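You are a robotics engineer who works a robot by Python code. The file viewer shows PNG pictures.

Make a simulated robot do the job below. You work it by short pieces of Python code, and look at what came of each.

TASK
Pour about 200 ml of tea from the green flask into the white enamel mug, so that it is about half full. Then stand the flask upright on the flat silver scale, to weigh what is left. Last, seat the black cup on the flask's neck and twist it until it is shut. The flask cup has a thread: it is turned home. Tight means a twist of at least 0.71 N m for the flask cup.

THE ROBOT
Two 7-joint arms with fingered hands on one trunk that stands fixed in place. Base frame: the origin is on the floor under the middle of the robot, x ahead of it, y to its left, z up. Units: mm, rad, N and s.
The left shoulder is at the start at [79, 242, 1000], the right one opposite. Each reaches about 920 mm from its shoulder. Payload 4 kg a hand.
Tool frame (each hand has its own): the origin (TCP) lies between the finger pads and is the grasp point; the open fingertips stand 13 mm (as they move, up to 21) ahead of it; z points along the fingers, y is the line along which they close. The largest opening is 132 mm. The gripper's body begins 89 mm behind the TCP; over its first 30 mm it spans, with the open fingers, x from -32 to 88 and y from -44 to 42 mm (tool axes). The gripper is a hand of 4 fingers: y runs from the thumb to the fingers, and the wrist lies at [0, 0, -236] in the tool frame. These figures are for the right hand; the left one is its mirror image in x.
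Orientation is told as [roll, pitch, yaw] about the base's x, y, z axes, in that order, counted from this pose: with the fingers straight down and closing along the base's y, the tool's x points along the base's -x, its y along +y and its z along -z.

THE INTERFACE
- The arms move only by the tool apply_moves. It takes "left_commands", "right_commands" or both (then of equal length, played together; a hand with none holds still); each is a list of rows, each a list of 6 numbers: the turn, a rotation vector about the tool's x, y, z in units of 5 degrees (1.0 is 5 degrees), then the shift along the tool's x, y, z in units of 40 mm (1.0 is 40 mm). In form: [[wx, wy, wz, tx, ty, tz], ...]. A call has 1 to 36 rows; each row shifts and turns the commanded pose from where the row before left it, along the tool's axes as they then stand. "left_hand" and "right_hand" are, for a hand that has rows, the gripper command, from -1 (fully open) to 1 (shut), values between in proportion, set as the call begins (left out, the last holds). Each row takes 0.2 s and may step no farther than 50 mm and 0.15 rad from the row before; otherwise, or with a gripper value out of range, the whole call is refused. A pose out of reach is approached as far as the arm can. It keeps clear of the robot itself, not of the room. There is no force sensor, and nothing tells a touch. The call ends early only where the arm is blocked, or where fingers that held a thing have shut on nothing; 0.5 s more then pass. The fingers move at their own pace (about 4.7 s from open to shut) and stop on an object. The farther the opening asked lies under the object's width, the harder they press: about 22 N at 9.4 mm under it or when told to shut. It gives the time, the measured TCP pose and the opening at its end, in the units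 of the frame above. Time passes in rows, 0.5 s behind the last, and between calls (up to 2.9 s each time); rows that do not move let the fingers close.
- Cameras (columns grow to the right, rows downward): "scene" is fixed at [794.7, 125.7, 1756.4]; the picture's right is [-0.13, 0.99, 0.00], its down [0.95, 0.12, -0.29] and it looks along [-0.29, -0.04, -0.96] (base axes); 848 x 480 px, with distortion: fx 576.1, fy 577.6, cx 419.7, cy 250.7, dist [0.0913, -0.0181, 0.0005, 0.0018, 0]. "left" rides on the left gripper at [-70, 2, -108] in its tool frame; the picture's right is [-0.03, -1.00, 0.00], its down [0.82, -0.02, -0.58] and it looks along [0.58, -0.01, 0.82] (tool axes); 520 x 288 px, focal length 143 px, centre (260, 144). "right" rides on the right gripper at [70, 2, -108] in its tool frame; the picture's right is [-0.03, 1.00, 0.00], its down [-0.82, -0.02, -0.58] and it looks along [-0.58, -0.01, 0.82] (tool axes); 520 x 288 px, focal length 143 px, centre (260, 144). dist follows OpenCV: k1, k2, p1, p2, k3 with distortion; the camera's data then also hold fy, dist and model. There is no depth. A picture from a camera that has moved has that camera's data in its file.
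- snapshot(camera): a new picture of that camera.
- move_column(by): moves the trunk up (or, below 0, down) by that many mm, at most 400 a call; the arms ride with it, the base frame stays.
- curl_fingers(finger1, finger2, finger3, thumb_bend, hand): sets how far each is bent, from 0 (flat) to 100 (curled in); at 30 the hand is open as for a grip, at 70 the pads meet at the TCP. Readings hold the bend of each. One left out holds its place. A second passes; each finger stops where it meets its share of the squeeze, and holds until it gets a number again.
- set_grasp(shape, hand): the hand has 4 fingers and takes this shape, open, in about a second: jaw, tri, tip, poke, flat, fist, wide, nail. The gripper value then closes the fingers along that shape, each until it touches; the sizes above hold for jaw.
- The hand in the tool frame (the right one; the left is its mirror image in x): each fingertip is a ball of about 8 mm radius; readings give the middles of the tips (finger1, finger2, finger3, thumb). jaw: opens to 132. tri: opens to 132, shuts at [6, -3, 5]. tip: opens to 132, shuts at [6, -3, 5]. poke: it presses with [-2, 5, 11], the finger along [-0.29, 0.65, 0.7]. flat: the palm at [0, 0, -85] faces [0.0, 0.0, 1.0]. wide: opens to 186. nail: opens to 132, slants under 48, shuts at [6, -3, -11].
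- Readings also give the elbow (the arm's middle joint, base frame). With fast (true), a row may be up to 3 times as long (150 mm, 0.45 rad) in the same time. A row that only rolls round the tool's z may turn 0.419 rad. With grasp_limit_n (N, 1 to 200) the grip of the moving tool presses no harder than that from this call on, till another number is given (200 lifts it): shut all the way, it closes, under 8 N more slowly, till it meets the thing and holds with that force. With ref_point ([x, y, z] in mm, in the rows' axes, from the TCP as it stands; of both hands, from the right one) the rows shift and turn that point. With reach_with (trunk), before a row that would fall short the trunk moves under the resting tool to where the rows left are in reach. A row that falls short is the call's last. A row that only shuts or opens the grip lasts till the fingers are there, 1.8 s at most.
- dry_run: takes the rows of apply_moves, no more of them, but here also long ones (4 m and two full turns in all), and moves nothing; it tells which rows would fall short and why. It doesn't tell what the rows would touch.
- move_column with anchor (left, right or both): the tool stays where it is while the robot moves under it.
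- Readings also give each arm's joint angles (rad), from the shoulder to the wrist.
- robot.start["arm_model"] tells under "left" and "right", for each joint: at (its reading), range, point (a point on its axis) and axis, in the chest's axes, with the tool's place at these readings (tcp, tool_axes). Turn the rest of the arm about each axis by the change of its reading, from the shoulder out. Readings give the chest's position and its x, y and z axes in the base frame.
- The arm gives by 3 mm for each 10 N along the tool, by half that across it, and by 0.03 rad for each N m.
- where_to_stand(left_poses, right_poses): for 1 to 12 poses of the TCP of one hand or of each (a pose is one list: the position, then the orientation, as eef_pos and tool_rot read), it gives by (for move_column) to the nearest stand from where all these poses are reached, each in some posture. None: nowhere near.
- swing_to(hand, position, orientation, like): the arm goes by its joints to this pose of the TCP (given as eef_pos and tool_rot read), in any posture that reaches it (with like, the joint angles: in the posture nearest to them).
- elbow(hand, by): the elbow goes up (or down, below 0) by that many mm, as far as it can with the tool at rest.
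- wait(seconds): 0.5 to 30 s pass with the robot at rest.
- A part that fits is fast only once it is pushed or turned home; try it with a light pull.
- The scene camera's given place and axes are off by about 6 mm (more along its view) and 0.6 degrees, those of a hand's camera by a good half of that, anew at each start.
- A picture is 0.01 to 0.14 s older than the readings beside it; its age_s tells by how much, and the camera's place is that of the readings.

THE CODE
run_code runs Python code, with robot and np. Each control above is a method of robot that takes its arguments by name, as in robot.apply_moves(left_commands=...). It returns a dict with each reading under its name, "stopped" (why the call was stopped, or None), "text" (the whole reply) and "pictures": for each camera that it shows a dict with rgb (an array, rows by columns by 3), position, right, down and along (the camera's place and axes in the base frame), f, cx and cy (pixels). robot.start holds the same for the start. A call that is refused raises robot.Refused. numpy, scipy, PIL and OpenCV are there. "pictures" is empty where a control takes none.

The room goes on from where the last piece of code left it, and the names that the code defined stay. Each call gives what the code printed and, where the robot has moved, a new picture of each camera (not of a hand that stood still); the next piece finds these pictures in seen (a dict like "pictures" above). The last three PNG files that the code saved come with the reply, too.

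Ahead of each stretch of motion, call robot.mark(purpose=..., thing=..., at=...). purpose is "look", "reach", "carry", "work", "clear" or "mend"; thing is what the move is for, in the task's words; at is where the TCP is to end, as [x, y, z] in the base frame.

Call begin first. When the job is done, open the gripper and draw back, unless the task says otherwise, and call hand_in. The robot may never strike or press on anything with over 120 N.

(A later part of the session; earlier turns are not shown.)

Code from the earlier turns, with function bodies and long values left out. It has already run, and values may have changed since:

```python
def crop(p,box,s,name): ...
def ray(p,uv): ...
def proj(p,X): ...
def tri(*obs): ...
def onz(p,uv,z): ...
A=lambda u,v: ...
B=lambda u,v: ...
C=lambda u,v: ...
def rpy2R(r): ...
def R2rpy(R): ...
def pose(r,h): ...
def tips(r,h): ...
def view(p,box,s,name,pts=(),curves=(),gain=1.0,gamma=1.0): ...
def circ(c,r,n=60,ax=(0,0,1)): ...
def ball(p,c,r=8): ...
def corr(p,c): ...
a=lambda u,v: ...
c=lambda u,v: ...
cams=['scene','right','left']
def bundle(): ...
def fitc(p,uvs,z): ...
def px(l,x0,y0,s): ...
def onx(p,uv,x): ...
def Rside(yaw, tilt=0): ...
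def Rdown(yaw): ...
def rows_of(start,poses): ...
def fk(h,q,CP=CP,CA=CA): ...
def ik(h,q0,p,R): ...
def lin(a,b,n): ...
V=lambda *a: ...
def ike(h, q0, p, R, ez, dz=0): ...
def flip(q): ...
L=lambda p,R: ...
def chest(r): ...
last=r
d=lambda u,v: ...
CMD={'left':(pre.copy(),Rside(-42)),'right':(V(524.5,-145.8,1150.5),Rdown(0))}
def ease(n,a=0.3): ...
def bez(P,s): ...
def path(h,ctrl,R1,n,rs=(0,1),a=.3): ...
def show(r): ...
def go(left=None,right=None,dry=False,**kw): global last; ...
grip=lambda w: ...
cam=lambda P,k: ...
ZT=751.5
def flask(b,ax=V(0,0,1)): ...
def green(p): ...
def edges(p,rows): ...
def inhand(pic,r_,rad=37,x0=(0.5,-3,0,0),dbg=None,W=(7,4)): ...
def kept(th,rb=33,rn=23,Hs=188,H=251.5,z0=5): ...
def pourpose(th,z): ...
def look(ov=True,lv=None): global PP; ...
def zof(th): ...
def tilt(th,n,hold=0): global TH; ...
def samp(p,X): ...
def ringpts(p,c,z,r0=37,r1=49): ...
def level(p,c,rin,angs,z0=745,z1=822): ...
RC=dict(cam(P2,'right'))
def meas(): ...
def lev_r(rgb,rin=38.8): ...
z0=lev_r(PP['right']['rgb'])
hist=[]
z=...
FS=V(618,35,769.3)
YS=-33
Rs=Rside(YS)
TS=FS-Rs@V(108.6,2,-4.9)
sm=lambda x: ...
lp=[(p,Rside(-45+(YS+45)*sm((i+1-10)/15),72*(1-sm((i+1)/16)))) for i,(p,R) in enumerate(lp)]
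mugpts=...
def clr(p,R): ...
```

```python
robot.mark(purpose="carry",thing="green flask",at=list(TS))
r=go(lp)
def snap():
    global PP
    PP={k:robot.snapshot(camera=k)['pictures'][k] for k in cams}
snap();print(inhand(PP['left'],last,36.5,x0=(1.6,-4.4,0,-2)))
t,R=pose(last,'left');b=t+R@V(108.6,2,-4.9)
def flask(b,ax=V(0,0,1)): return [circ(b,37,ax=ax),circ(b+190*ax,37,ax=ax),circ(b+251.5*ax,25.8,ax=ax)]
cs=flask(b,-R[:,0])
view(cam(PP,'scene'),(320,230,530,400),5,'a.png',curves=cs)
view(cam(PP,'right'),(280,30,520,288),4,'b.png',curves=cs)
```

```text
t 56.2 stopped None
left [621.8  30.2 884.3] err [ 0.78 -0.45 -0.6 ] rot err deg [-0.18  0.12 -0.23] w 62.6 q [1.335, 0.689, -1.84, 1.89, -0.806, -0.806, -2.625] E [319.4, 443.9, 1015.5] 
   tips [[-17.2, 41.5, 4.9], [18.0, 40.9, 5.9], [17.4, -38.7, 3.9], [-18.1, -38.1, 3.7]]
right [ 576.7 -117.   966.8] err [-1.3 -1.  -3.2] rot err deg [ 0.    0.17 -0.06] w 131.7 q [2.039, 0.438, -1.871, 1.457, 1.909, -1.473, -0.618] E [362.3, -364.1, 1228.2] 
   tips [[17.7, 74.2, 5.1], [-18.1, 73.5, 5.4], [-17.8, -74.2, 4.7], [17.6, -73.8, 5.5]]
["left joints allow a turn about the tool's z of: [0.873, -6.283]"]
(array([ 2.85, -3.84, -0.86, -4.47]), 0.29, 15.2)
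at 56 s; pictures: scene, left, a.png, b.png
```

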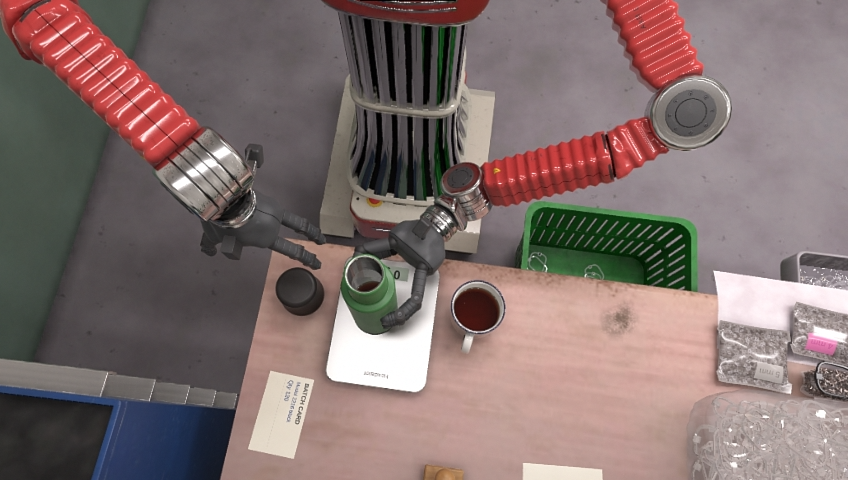

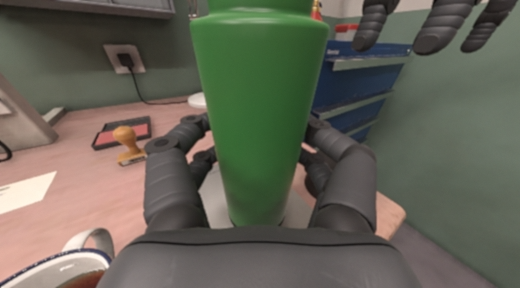

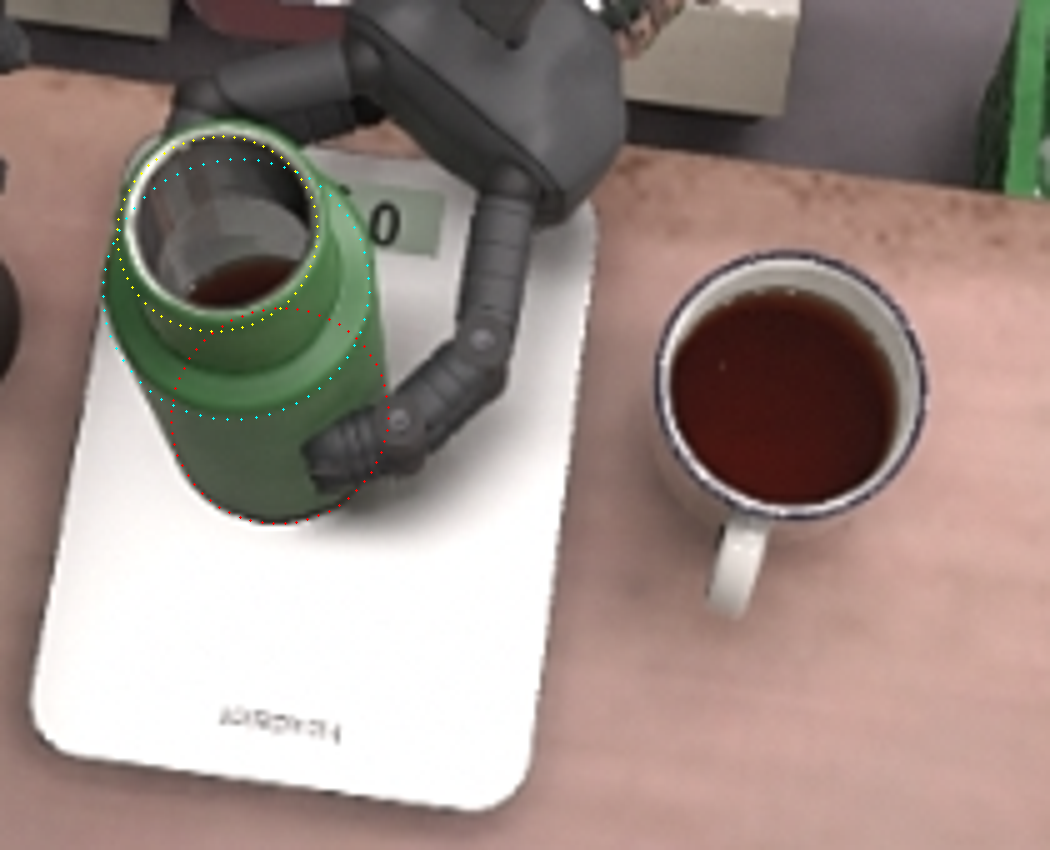

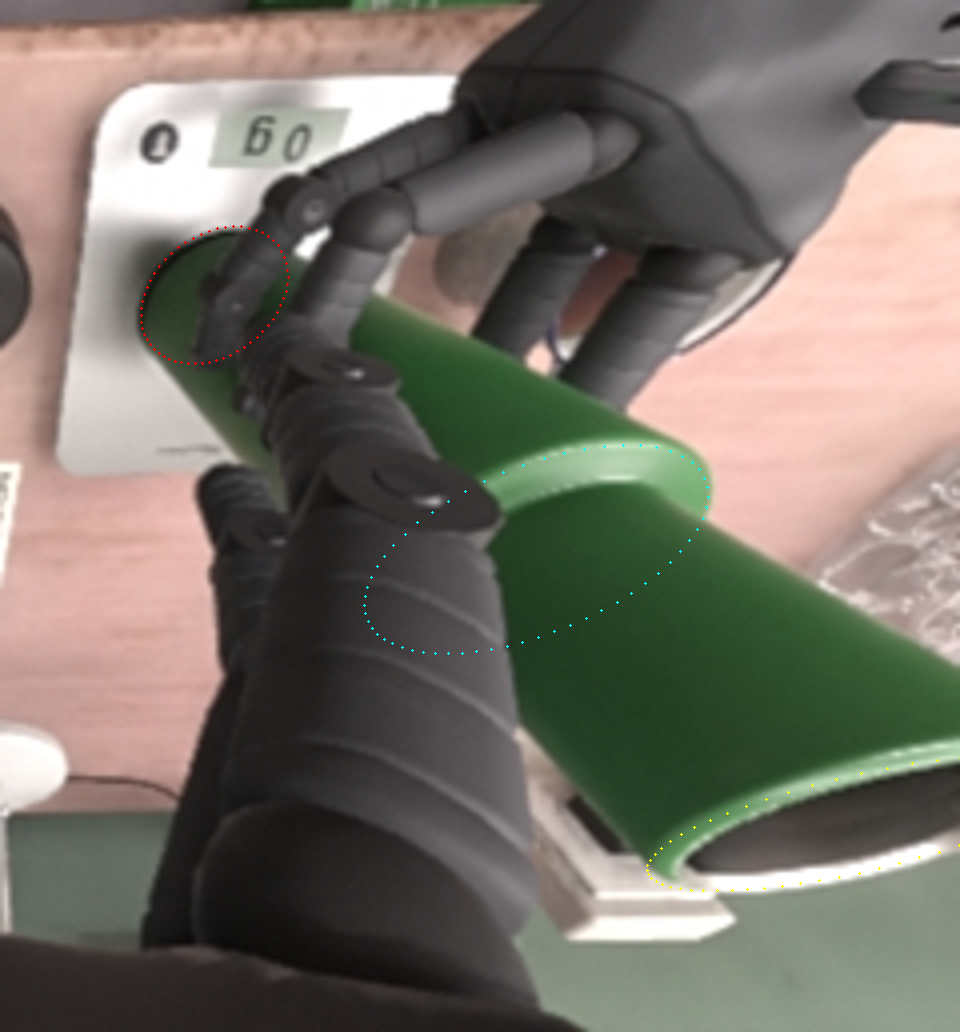

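```python
robot.mark(purpose="carry",thing="green flask",at=list(TS))
r=go(path('left',[TS+[0,0,-1]],Rs,4))
snap()
view(cam(PP,'right'),(300,40,420,130),8,'b.png')
```

```text
t 57.4 stopped None
left [621.9  28.6 877.1] err [ 0.88 -2.05  0.2 ] rot err deg [-0.13  0.09 -0.4 ] w 62.5 q [1.319, 0.684, -1.84, 1.876, -0.826, -0.808, -2.616] E [321.9, 443.3, 1011.1] 
   tips [[-17.2, 41.5, 4.9], [18.0, 40.9, 5.9], [17.4, -38.7, 3.9], [-18.1, -38.1, 3.7]]
right [ 576.6 -117.1  966.9] err [-1.4 -1.1 -3.1] rot err deg [ 0.    0.17 -0.06] w 131.7 q [2.039, 0.438, -1.871, 1.457, 1.909, -1.473, -0.618] E [362.3, -364.1, 1228.2] 
   tips [[17.7, 74.2, 5.1], [-18.1, 73.5, 5.4], [-17.8, -74.2, 4.7], [17.6, -73.8, 5.5]]
["left joints allow a turn about the tool's z of: [0.873, -6.283]"]
at 57 s; pictures: scene, left, b.png
```

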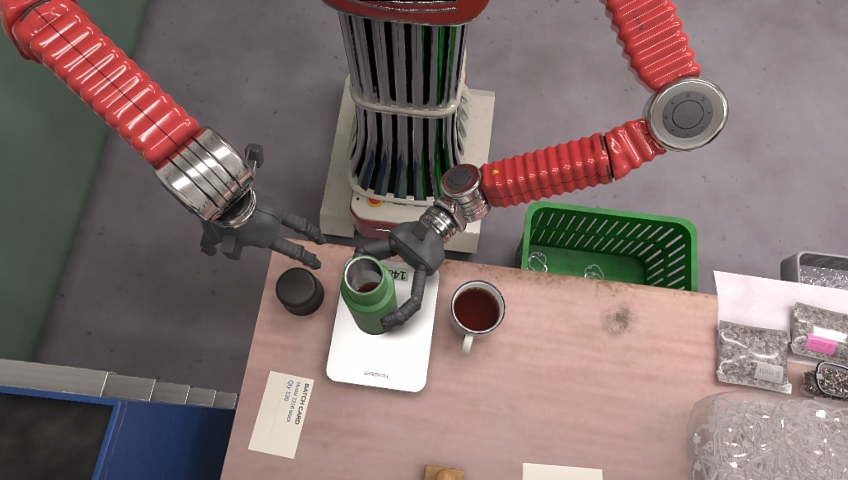

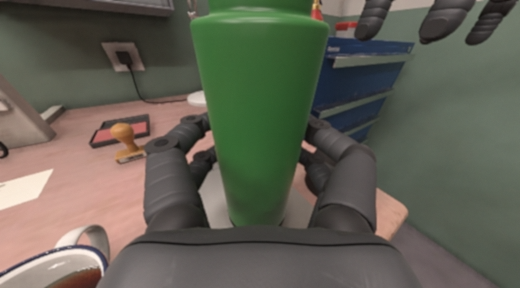

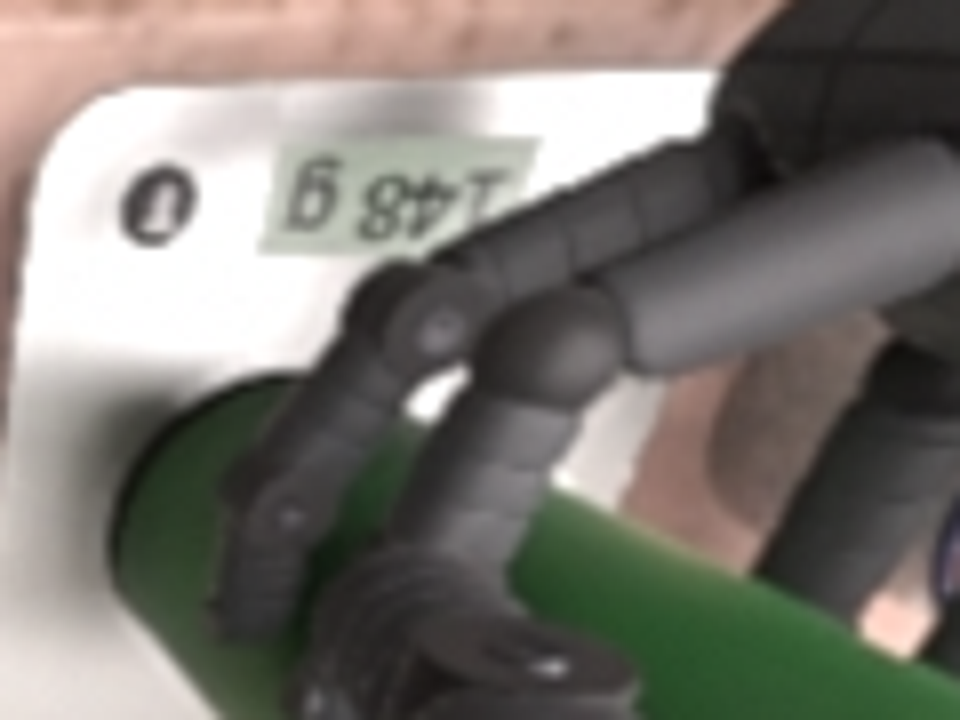

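```python
robot.mark(purpose="clear",thing="green flask",at=list(TS))
r=go(path('left',[TS+[0,0,-1.7]],Rs,2)+[(TS+[0,0,-1.7],Rs)]*5,left_hand=grip(96))
snap()
view(cam(PP,'right'),(300,40,420,130),8,'b.png')
view(cam(PP,'scene'),(320,230,460,350),7,'a.png',curves=flask(V(618.5,33,769.3)))
```

```text
t 60.7 stopped None
left [621.3  30.8 876.3] err [0.28 0.15 0.1 ] rot err deg [-0.16  0.15 -0.35] w 96.5 q [1.316, 0.684, -1.841, 1.873, -0.831, -0.806, -2.611] E [319.5, 444.2, 1008.6] 
   tips [[-17.9, 55.9, 5.5], [17.9, 55.9, 6.3], [18.4, -56.4, 6.0], [-17.4, -56.4, 4.7]]
right [ 577.3 -116.4  967.7] err [-0.7 -0.4 -2.3] rot err deg [ 0.    0.17 -0.06] w 131.7 q [2.039, 0.438, -1.871, 1.457, 1.909, -1.473, -0.618] E [363.1, -366.1, 1226.8] 
   tips [[17.7, 74.2, 5.1], [-18.1, 73.5, 5.4], [-17.8, -74.2, 4.7], [17.6, -73.8, 5.5]]
["left joints allow a turn about the tool's z of: [0.873, -6.283]"]
at 61 s; pictures: scene, left, b.png, a.png
```

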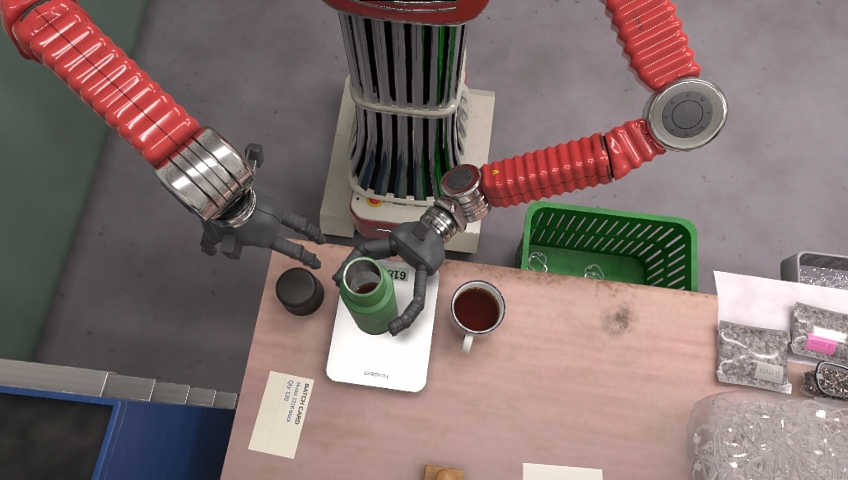

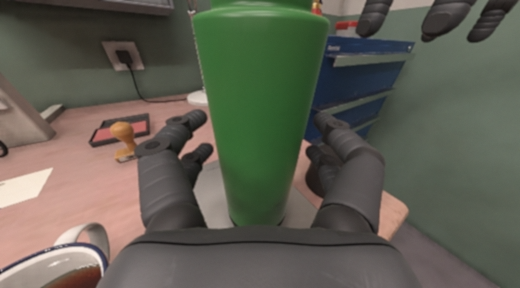

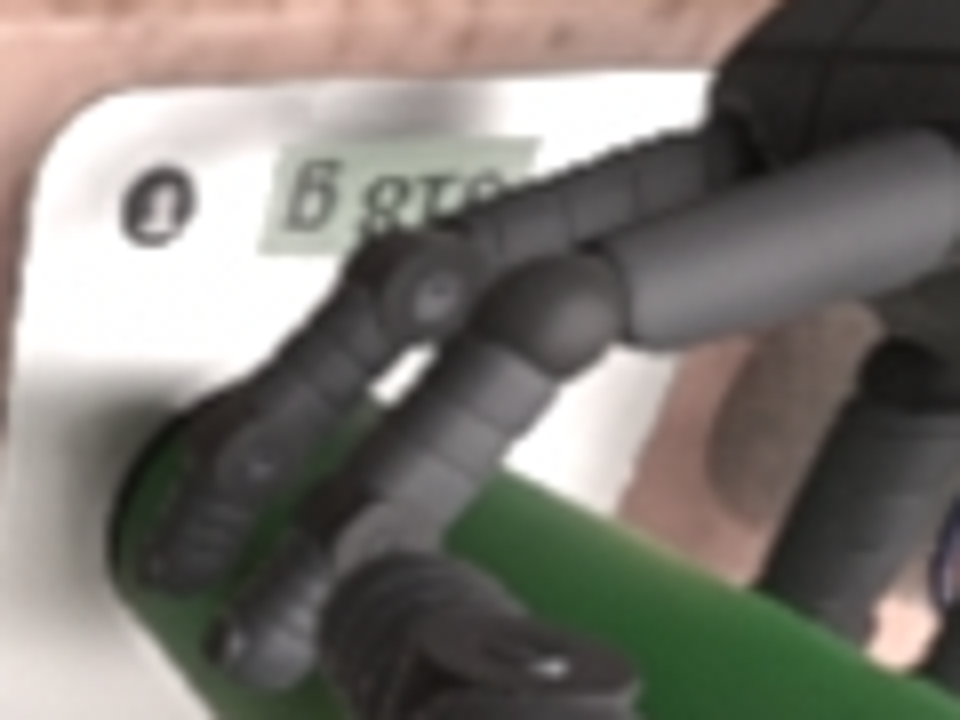

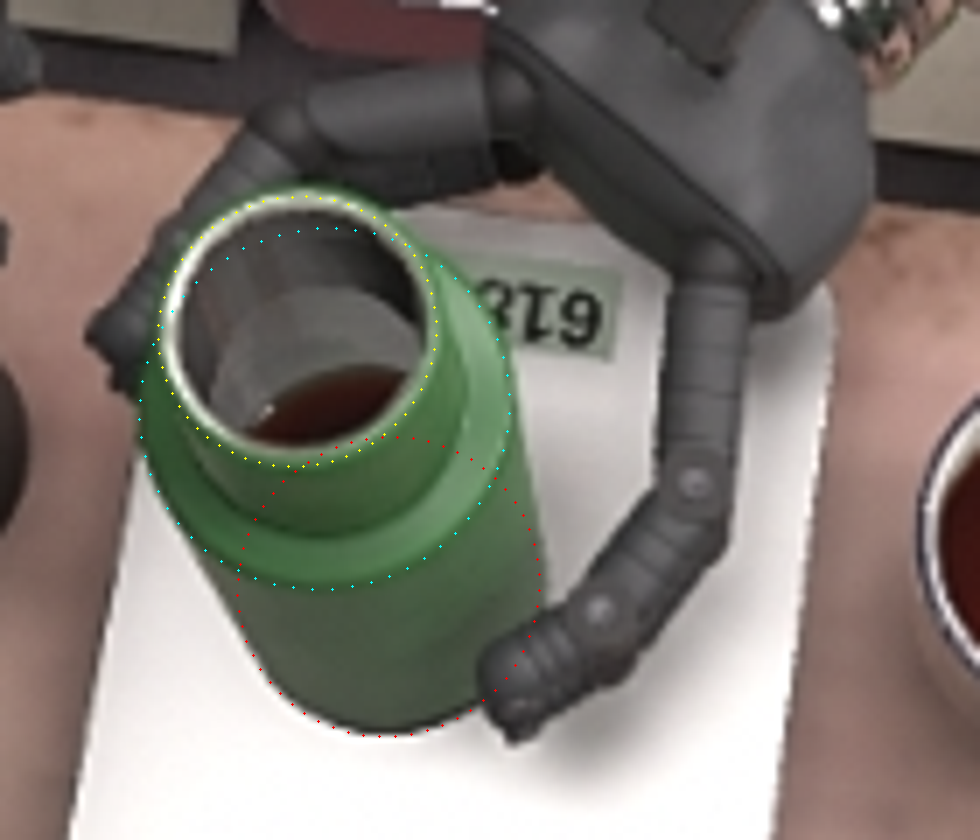

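```python
P4=dict(PP);S4=last
def handpts(p,R,w,h):
    P=[]
    for sx in (-18,18):
        for sy in (-1,1):
            J=np.array([[sx,sy*36,-93],[sx,sy*58,-48],[sx,sy*max(w/2+10,52),-18],[sx,sy*(w/2+8),5]])
            for a,b in zip(J,J[1:]):P+=list(np.linspace(a,b,5))
    for z in (-95,-115,-130):
        for x in (-25,0,25):
            for y in (-36,0,36):P.append([x,y,z])
        P+=[[-39,0,z],[79,0,z],[55,0,z]]
    P=np.array(P,float)
    if h=='left':P[:,0]*=-1
    return p+P@R.T
from scipy.spatial.distance import cdist
LH=handpts(*CMD['left'],96,'left')
ER=V(-1,-0.8,-2.5)
CUP=V(600.2,-99.8,789);YC=122
rp=path('right',[V(592,-112,920),CUP-ER+[0,-3,80],CUP-ER],Rdown(YC),22,rs=(0,.9),a=.15)
for p,R in rp[::2]:
    H=handpts(p+ER,R,104,'right');print(p,round(np.degrees(R2rpy(R)[2])),'to left',round(cdist(H,LH).min()-20),'to flask',round(np.linalg.norm(H[:,:2]-[618,33],axis=1).min()-47))
print(np.linalg.norm(np.array(rows_of(CMD['right'],rp))[:,:3],axis=1).max()*np.radians(5))
go(right=rp+[(V(600,-90,1075),Rdown(YC)),(V(619,34,1075),Rdown(YC)),(V(619,34,1005),Rdown(YC))]+[(V(619,34,1005),Rdown(YC-a)) for a in (90,180,270,300,320)],dry=True);
```

```text
[ 578.54 -115.84  968.08] 1 to left 56 to flask 43
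[ 581.82 -114.72  955.88] 11 to left 45 to flask 43
[ 586.36 -112.7   937.47] 25 to left 32 to flask 46
[ 590.3  -110.44  918.94] 39 to left 28 to flask 54
[ 593.6  -108.13  900.29] 54 to left 34 to flask 61
[ 596.24 -105.91  881.52] 68 to left 46 to flask 57
[ 598.26 -103.89  862.65] 82 to left 57 to flask 53
[ 599.7  -102.16  843.7 ] 96 to left 42 to flask 53
[ 600.62 -100.73  824.7 ] 111 to left 32 to flask 52
[601.1  -99.62 805.69] 122 to left 27 to flask 42
[601.2  -99.07 793.34] 122 to left 27 to flask 41
0.12437892231447331
every row is in reach
right fingertips at the last pose, as now bent (base frame): [[613.0, -42.0, 1000.0], [579.0, -30.0, 1000.0], [624.0, 110.0, 1000.0], [658.0, 99.0, 1000.0]]
at 61 s; pictures: scene
```

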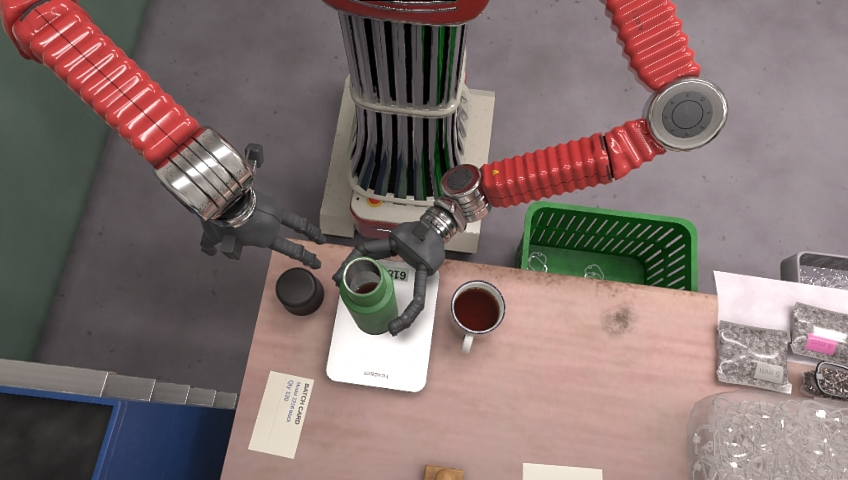

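```python
robot.mark(purpose="reach",thing="black cup",at=list(CUP))
r=go(right=rp,right_hand=grip(100))
snap()
cs=[circ(V(600.2,-99.8,ZT),37),circ(V(600.2,-99.8,810),34)]+flask(V(618,33,769.3))
view(cam(PP,'right'),(100,0,420,288),3,'a.png',tips(last,'right'),cs,gamma=.7)
view(cam(PP,'left'),(330,80,520,288),4,'b.png',tips(last,'right'),cs,gamma=.7)
```

```text
t 65.6 stopped None
left [621.6  32.2 876.1] err [ 0.58  1.55 -0.1 ] rot err deg [-0.07  0.07 -0.23] w 96.5 q [1.316, 0.682, -1.84, 1.871, -0.831, -0.805, -2.611] E [317.8, 442.0, 1010.8] 
   tips [[-17.9, 55.9, 5.5], [17.9, 55.9, 6.3], [18.4, -56.4, 6.0], [-17.4, -56.4, 4.7]]
right [599.9 -98.1 791.4] err [-1.3  0.9 -0.1] rot err deg [-0.01 -0.21 -0.19] w 98.5 q [1.693, 0.351, -1.864, 1.314, 1.655, -1.293, -2.749] E [390.6, -337.8, 1118.7] 
   tips [[18.1, 57.2, 5.7], [-17.6, 57.0, 5.7], [-18.4, -56.8, 6.6], [17.8, -58.3, 4.4]]
["right joints allow a turn about the tool's z of: [5.76, -0.175]"]
at 66 s; pictures: scene, right, a.png, b.png
```

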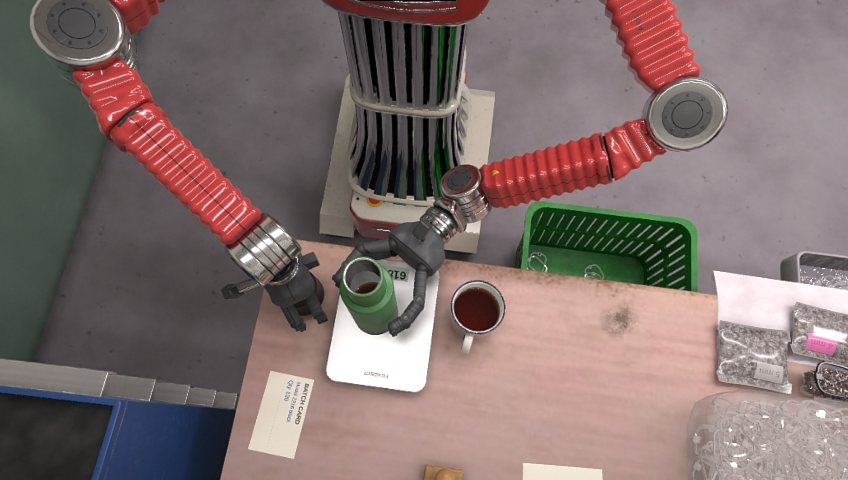

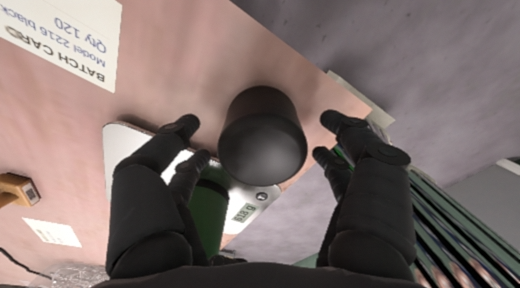

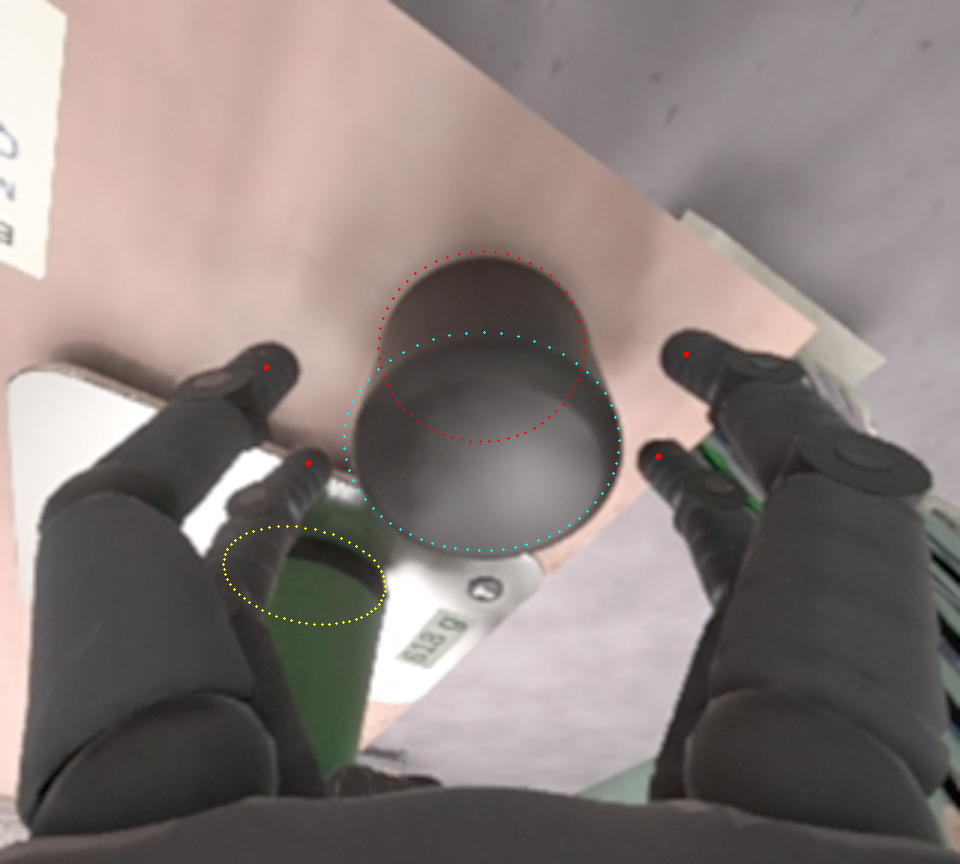

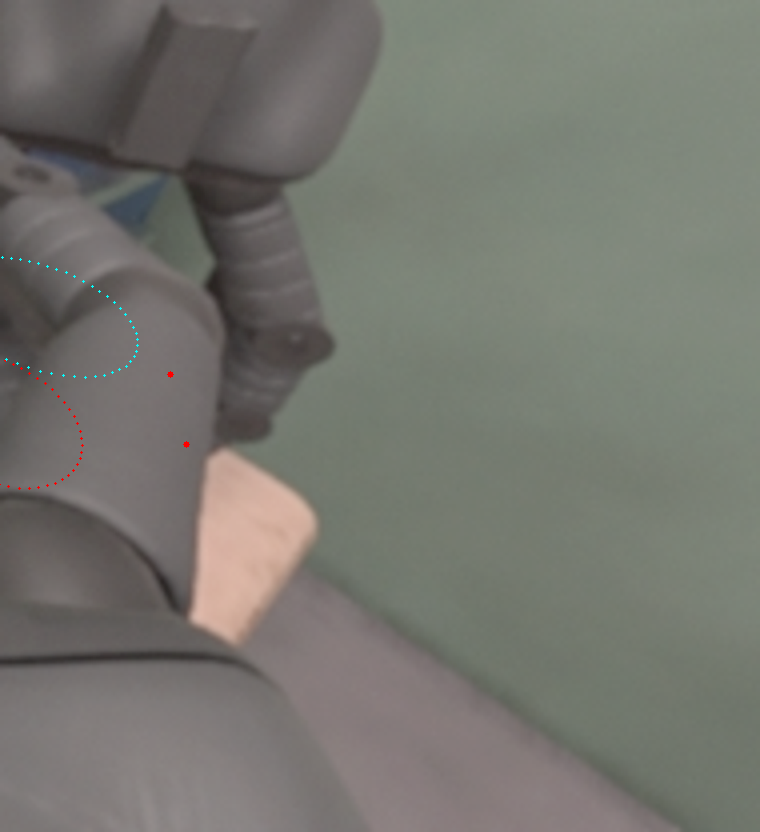

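```python
P5=dict(PP);S5=last
robot.mark(purpose="reach",thing="black cup",at=[600,-99.5,788])
q=(CMD['right'][0]+[-.7,-1.3,-3.5],Rdown(YC))
r=go([CMD['left']]*9,lin(CMD['right'],q,2)+[q]*7,left_hand=1.0,right_hand=1.0)
snap()
t,R=pose(last,'right');print(R.T@(V(600.2,-99.8,ZT)-t))
cs=[circ(V(t[0],t[1],ZT),36.5),circ(V(t[0],t[1],810),33.3)]+flask(V(618,33,769.3))
view(cam(PP,'right'),(150,50,370,250),4,'a.png',tips(last,'right'),cs,gamma=.7)
view(cam(PP,'scene'),(320,230,460,350),7,'b.png',curves=flask(V(618,33,769.3)))
```

```text
t 67.9 stopped None
left [622.8  30.5 875.8] err [ 1.78 -0.15 -0.4 ] rot err deg [-0.21  0.18 -0.17] w 63.0 q [1.316, 0.682, -1.84, 1.868, -0.833, -0.805, -2.609] E [319.1, 442.6, 1008.3] 
   tips [[-17.6, 40.1, 4.4], [17.8, 40.0, 4.3], [17.8, -39.1, 5.0], [-18.8, -39.3, 4.4]]
right [601.4 -99.9 788.5] err [0.9 0.4 0.5] rot err deg [-0.01 -0.21 -0.19] w 58.0 q [1.688, 0.354, -1.866, 1.316, 1.649, -1.288, -2.749] E [389.0, -340.5, 1115.6] 
   tips [[18.1, 35.8, 5.3], [-18.3, 36.0, 5.4], [-18.0, -38.0, 4.4], [19.3, -36.4, 5.3]]
["left joints allow a turn about the tool's z of: [0.873, -6.283]", "right joints allow a turn about the tool's z of: [5.76, -0.175]"]
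[-0.79  1.08 37.  ]
at 68 s; pictures: scene, right, left, a.png, b.png
```

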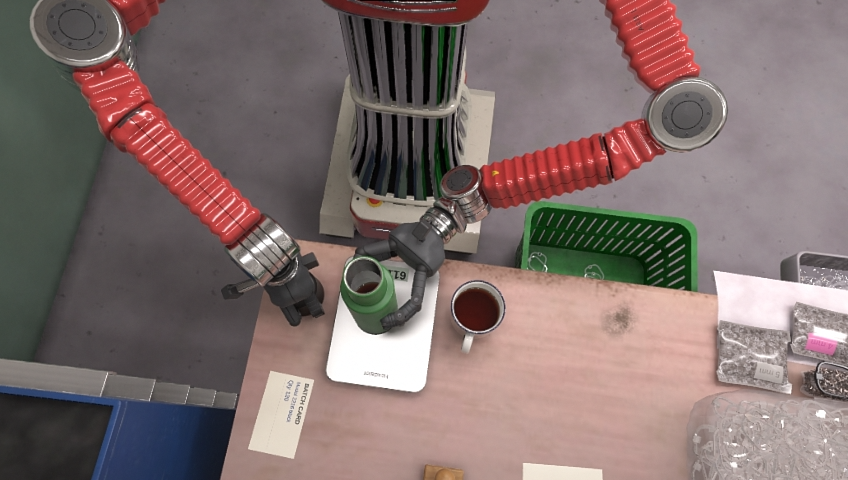

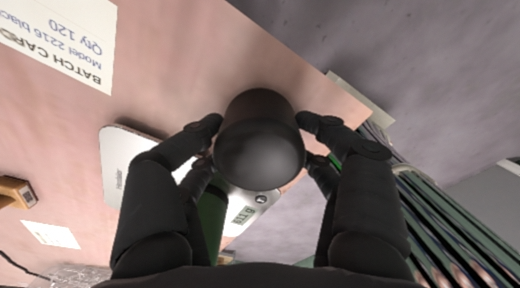

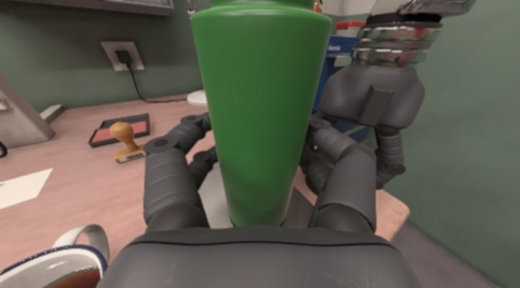

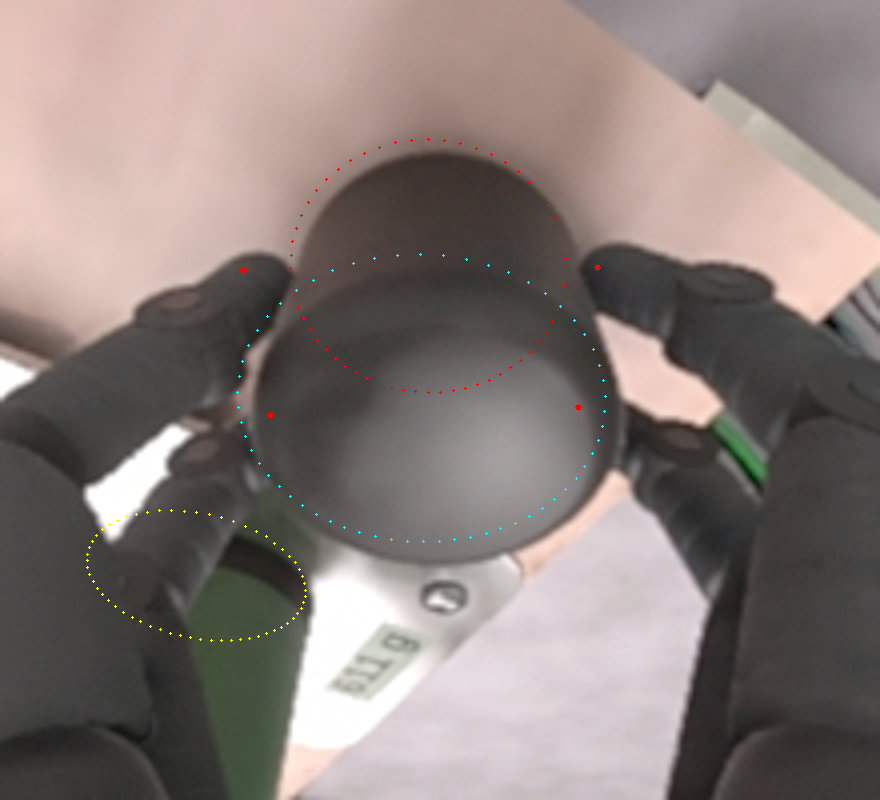

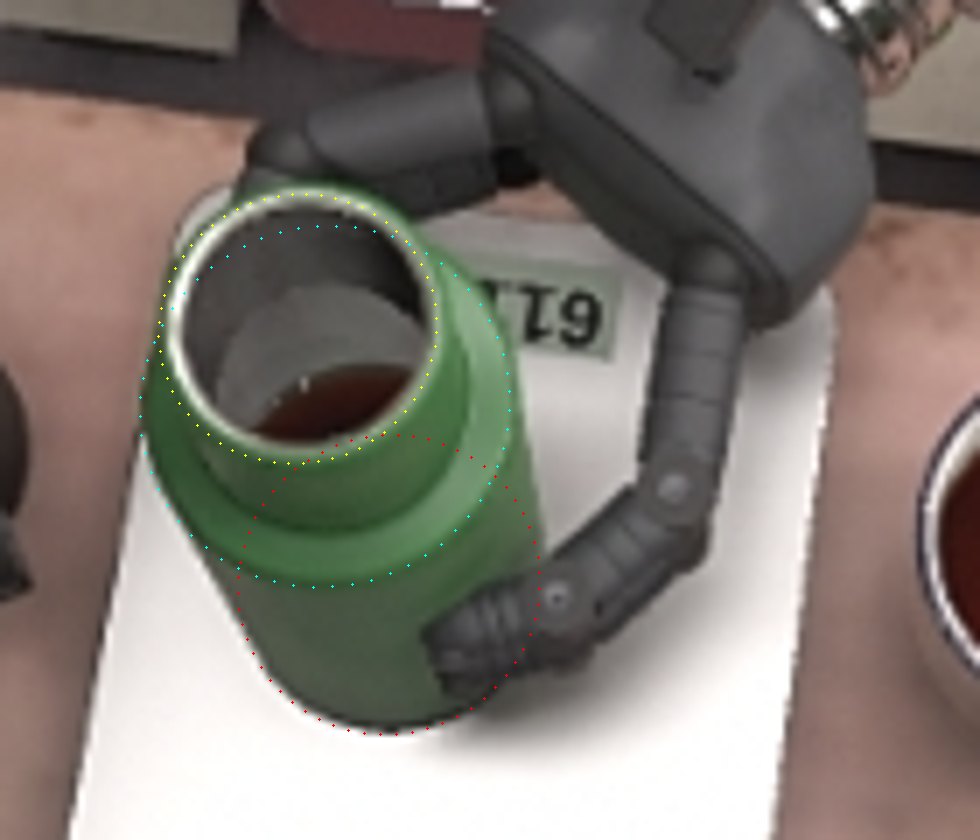

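```python
P6=dict(PP);S6=last
OV=V(617.5,34,1070)
rp=path('right',[V(600,-103,960),V(598,-118,1085),V(606,-50,1092),OV],Rdown(YC-2),17,a=.25)
for p,R in rp:
    H=np.vstack([handpts(p,R,60,'right'),circ(p-[0,0,27],27)]);rr=np.linalg.norm(H[:,:2]-[618,34],axis=1)
    d1=np.hypot(np.maximum(rr-37,0),np.maximum(H[:,2]-965,0));d2=np.hypot(np.maximum(rr-29,0),np.maximum(H[:,2]-1021,0))
    print(p,'to left',round(cdist(H,LH).min()-20),'to flask',round(min(d1.min(),d2.min())-10))
go(right=rp,dry=True);
```

```text
[ 600.48 -100.38  793.12] to left 28 to flask 44
[ 600.44 -100.61  805.2 ] to left 28 to flask 44
[ 600.37 -101.04  824.25] to left 34 to flask 45
[ 600.27 -101.67  850.26] to left 36 to flask 46
[ 600.16 -102.31  879.88] to left 37 to flask 46
[ 600.08 -102.62  909.5 ] to left 37 to flask 47
[ 600.09 -102.28  939.11] to left 39 to flask 48
[ 600.23 -100.77  968.7 ] to left 53 to flask 51
[600.62 -97.26 998.1 ] to left 73 to flask 51
[ 601.45  -90.22 1026.82] to left 95 to flask 49
[ 603.07  -76.81 1053.05] to left 116 to flask 45
[ 605.89  -54.22 1071.54] to left 131 to flask 31
[ 609.54  -25.78 1078.15] to left 119 to flask 20
[ 612.88   -0.33 1076.98] to left 106 to flask 19
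[ 615.32   17.99 1073.81] to left 96 to flask 16
[ 616.87   29.37 1071.18] to left 90 to flask 13
[ 617.5   34.  1070. ] to left 88 to flask 12
every row is in reach
right fingertips at the last pose, as now bent (base frame): [[595.0, 1.0, 1064.0], [577.0, 32.0, 1064.0], [641.0, 69.0, 1064.0], [658.0, 36.0, 1064.0]]
at 68 s; pictures: scene
```

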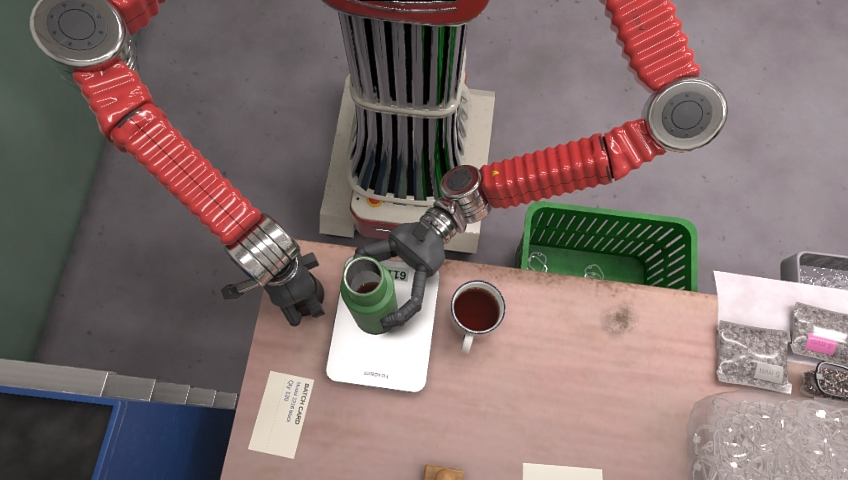

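```python
robot.mark(purpose="carry",thing="black cup",at=[617.5,34,1005])
r=go(right=rp)
snap()
t,R=pose(last,'right')
def cupc(t,R,o=V(0,0,0)): return [circ(t+R@(o+[0,0,37]),36.5,ax=R[:,2]),circ(t+R@(o+[0,0,-21.5]),33.3,ax=R[:,2])]
FB=V(617.5,34,769.3)
cs=cupc(t,R)+flask(FB)
view(cam(PP,'right'),(180,40,340,200),6,'a.png',tips(last,'right'),cs,gamma=.7)
view(cam(PP,'scene'),(310,210,440,345),7,'b.png',tips(last,'right'),cs,gamma=.7)
```

```text
t 71.7 stopped None
left [621.   30.6 875.6] err [-0.02 -0.05 -0.6 ] rot err deg [-0.13  0.1  -0.35] w 63.0 q [1.314, 0.681, -1.84, 1.868, -0.834, -0.805, -2.609] E [319.3, 441.5, 1010.3] 
   tips [[-17.6, 40.1, 4.4], [17.8, 40.0, 4.3], [17.8, -39.1, 5.0], [-18.8, -39.3, 4.4]]
right [ 617.3   33.2 1069.6] err [-0.2 -0.8 -0.4] rot err deg [-0.06  0.1   0.32] w 57.0 q [2.033, -0.093, -1.665, 0.714, 1.897, -1.754, -2.85] E [374.5, -176.9, 1238.1] 
   tips [[18.1, 35.8, 5.3], [-18.3, 36.0, 5.4], [-17.6, -37.6, 5.5], [19.3, -36.4, 5.3]]
["right joints allow a turn about the tool's z of: [6.109, -0.175]"]
at 72 s; pictures: scene, right, left, a.png, b.png
```

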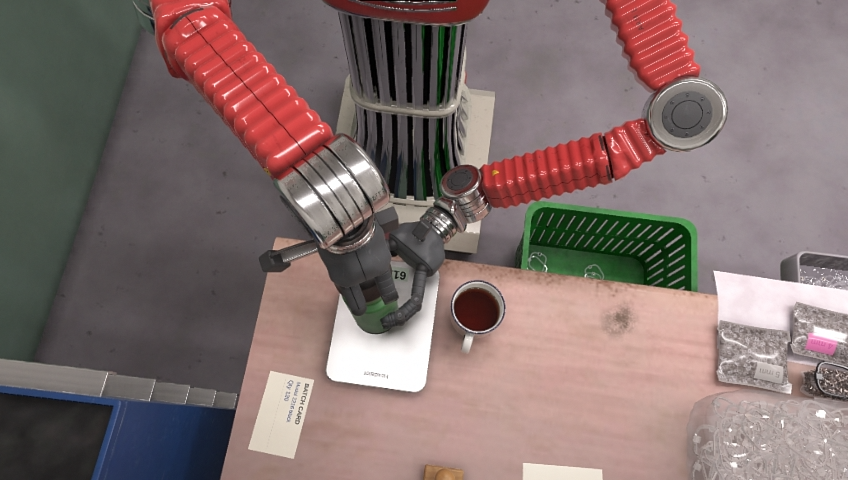

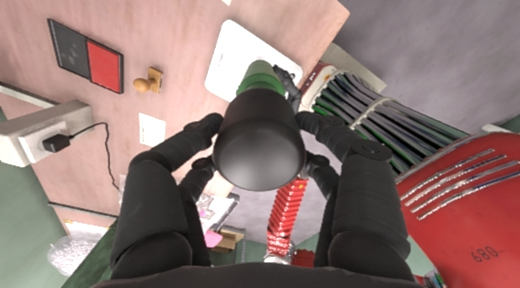

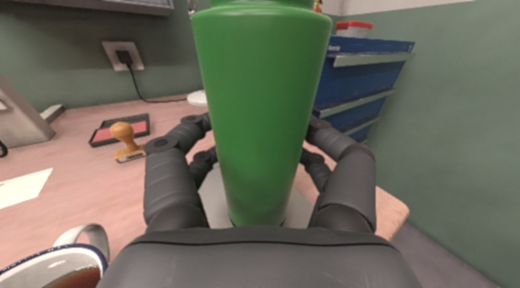

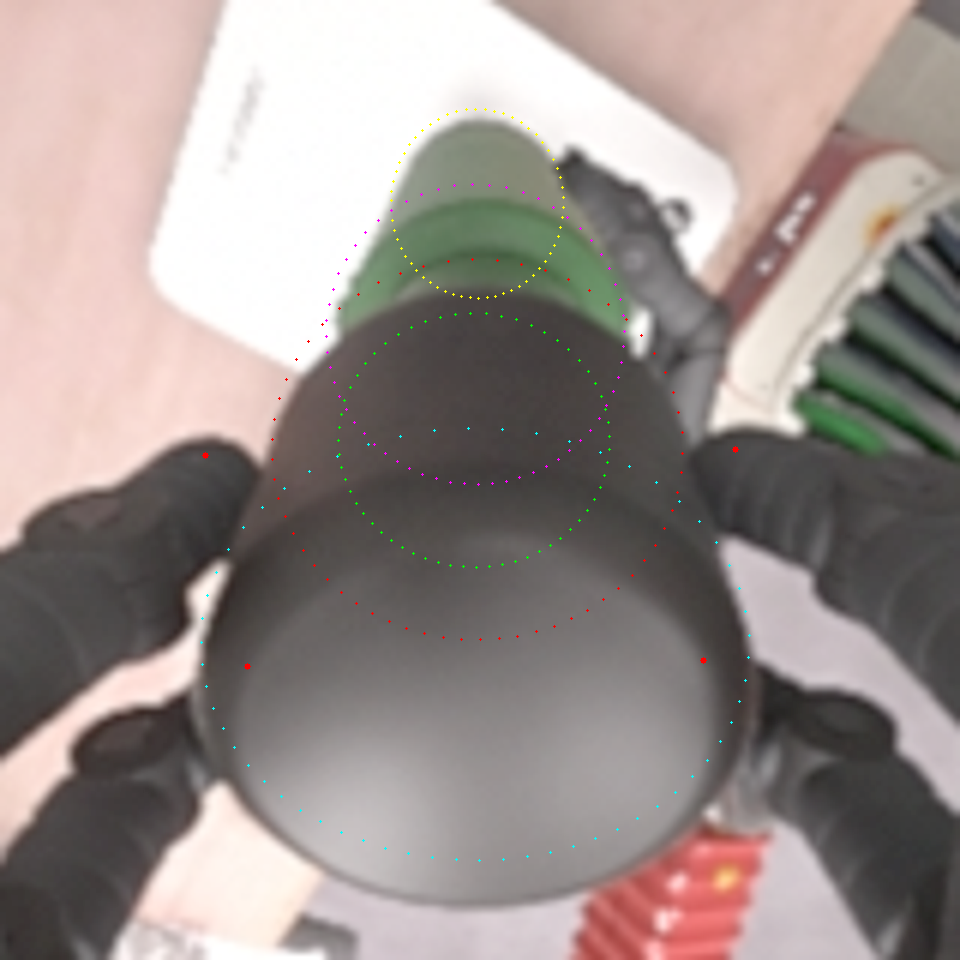

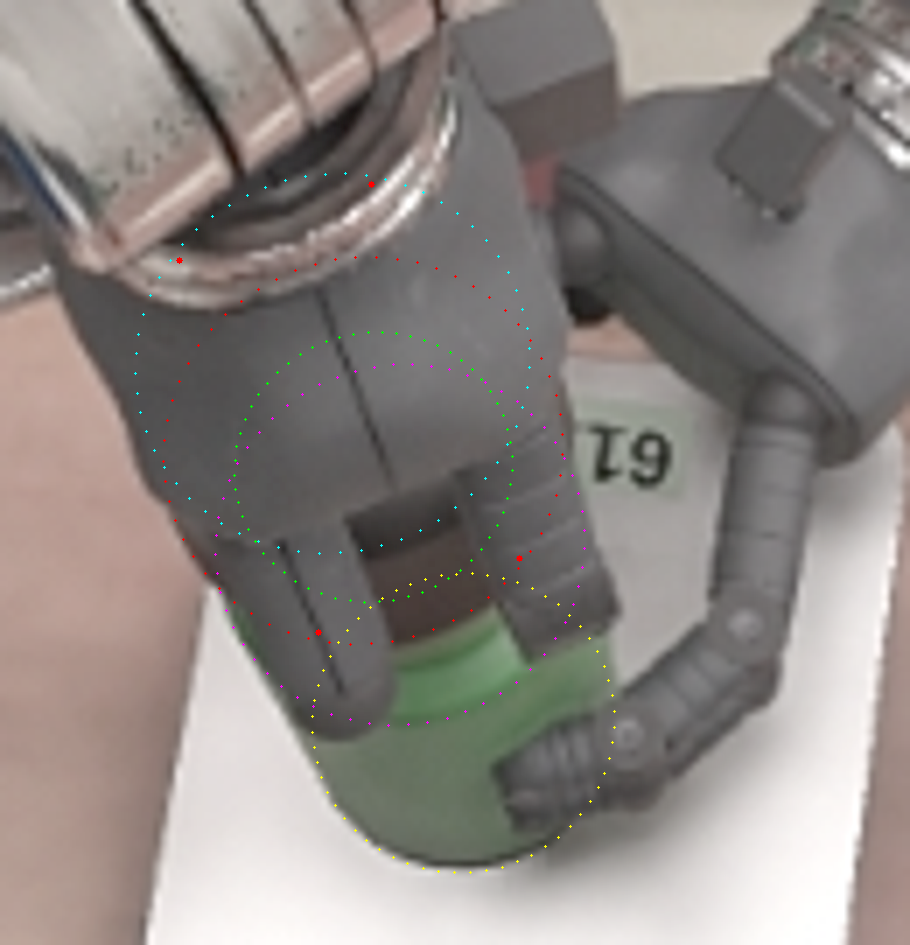

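```python
P7=dict(PP);S7=last
AX=V(616.3,32.1,0)
robot.mark(purpose="carry",thing="black cup",at=[616.3,32.1,1008])
r=go(right=path('right',[AX+[0,0,1066],AX+[0,0,1062],AX+[0,0,1055],AX+[0,0,1024]],Rdown(120),8))
def look2():
    snap();t,R=pose(last,'right');cs=cupc(t,R)+flask(FB)
    view(cam(PP,'right'),(180,40,340,200),5,'a.png',tips(last,'right'),cs,gamma=.7)
    view(cam(PP,'scene'),(310,210,440,345),6,'b.png',gamma=.7)
    view(cam(PP,'left'),(170,0,350,60),6,'c.png',gamma=.7)
look2()
```

```text
t 73.6 stopped None
left [621.   30.4 875.5] err [-0.02 -0.25 -0.7 ] rot err deg [-0.18  0.12 -0.17] w 62.9 q [1.314, 0.681, -1.84, 1.868, -0.834, -0.806, -2.609] E [319.3, 441.5, 1010.3] 
   tips [[-17.6, 40.1, 4.4], [17.8, 40.0, 4.3], [17.8, -39.1, 5.0], [-18.8, -39.3, 4.4]]
right [ 615.5   33.2 1024.7] err [-0.8  1.1  0.7] rot err deg [-0.06  0.1   0.32] w 57.4 q [1.979, -0.035, -1.7, 0.853, 1.887, -1.663, -2.787] E [384.1, -201.4, 1223.0] 
   tips [[18.1, 35.8, 5.3], [-17.6, 36.7, 4.0], [-18.6, -37.0, 3.6], [19.3, -36.4, 5.3]]
["right joints allow a turn about the tool's z of: [5.934, -0.175]"]
at 74 s; pictures: scene, right, left, a.png, b.png, c.png
```

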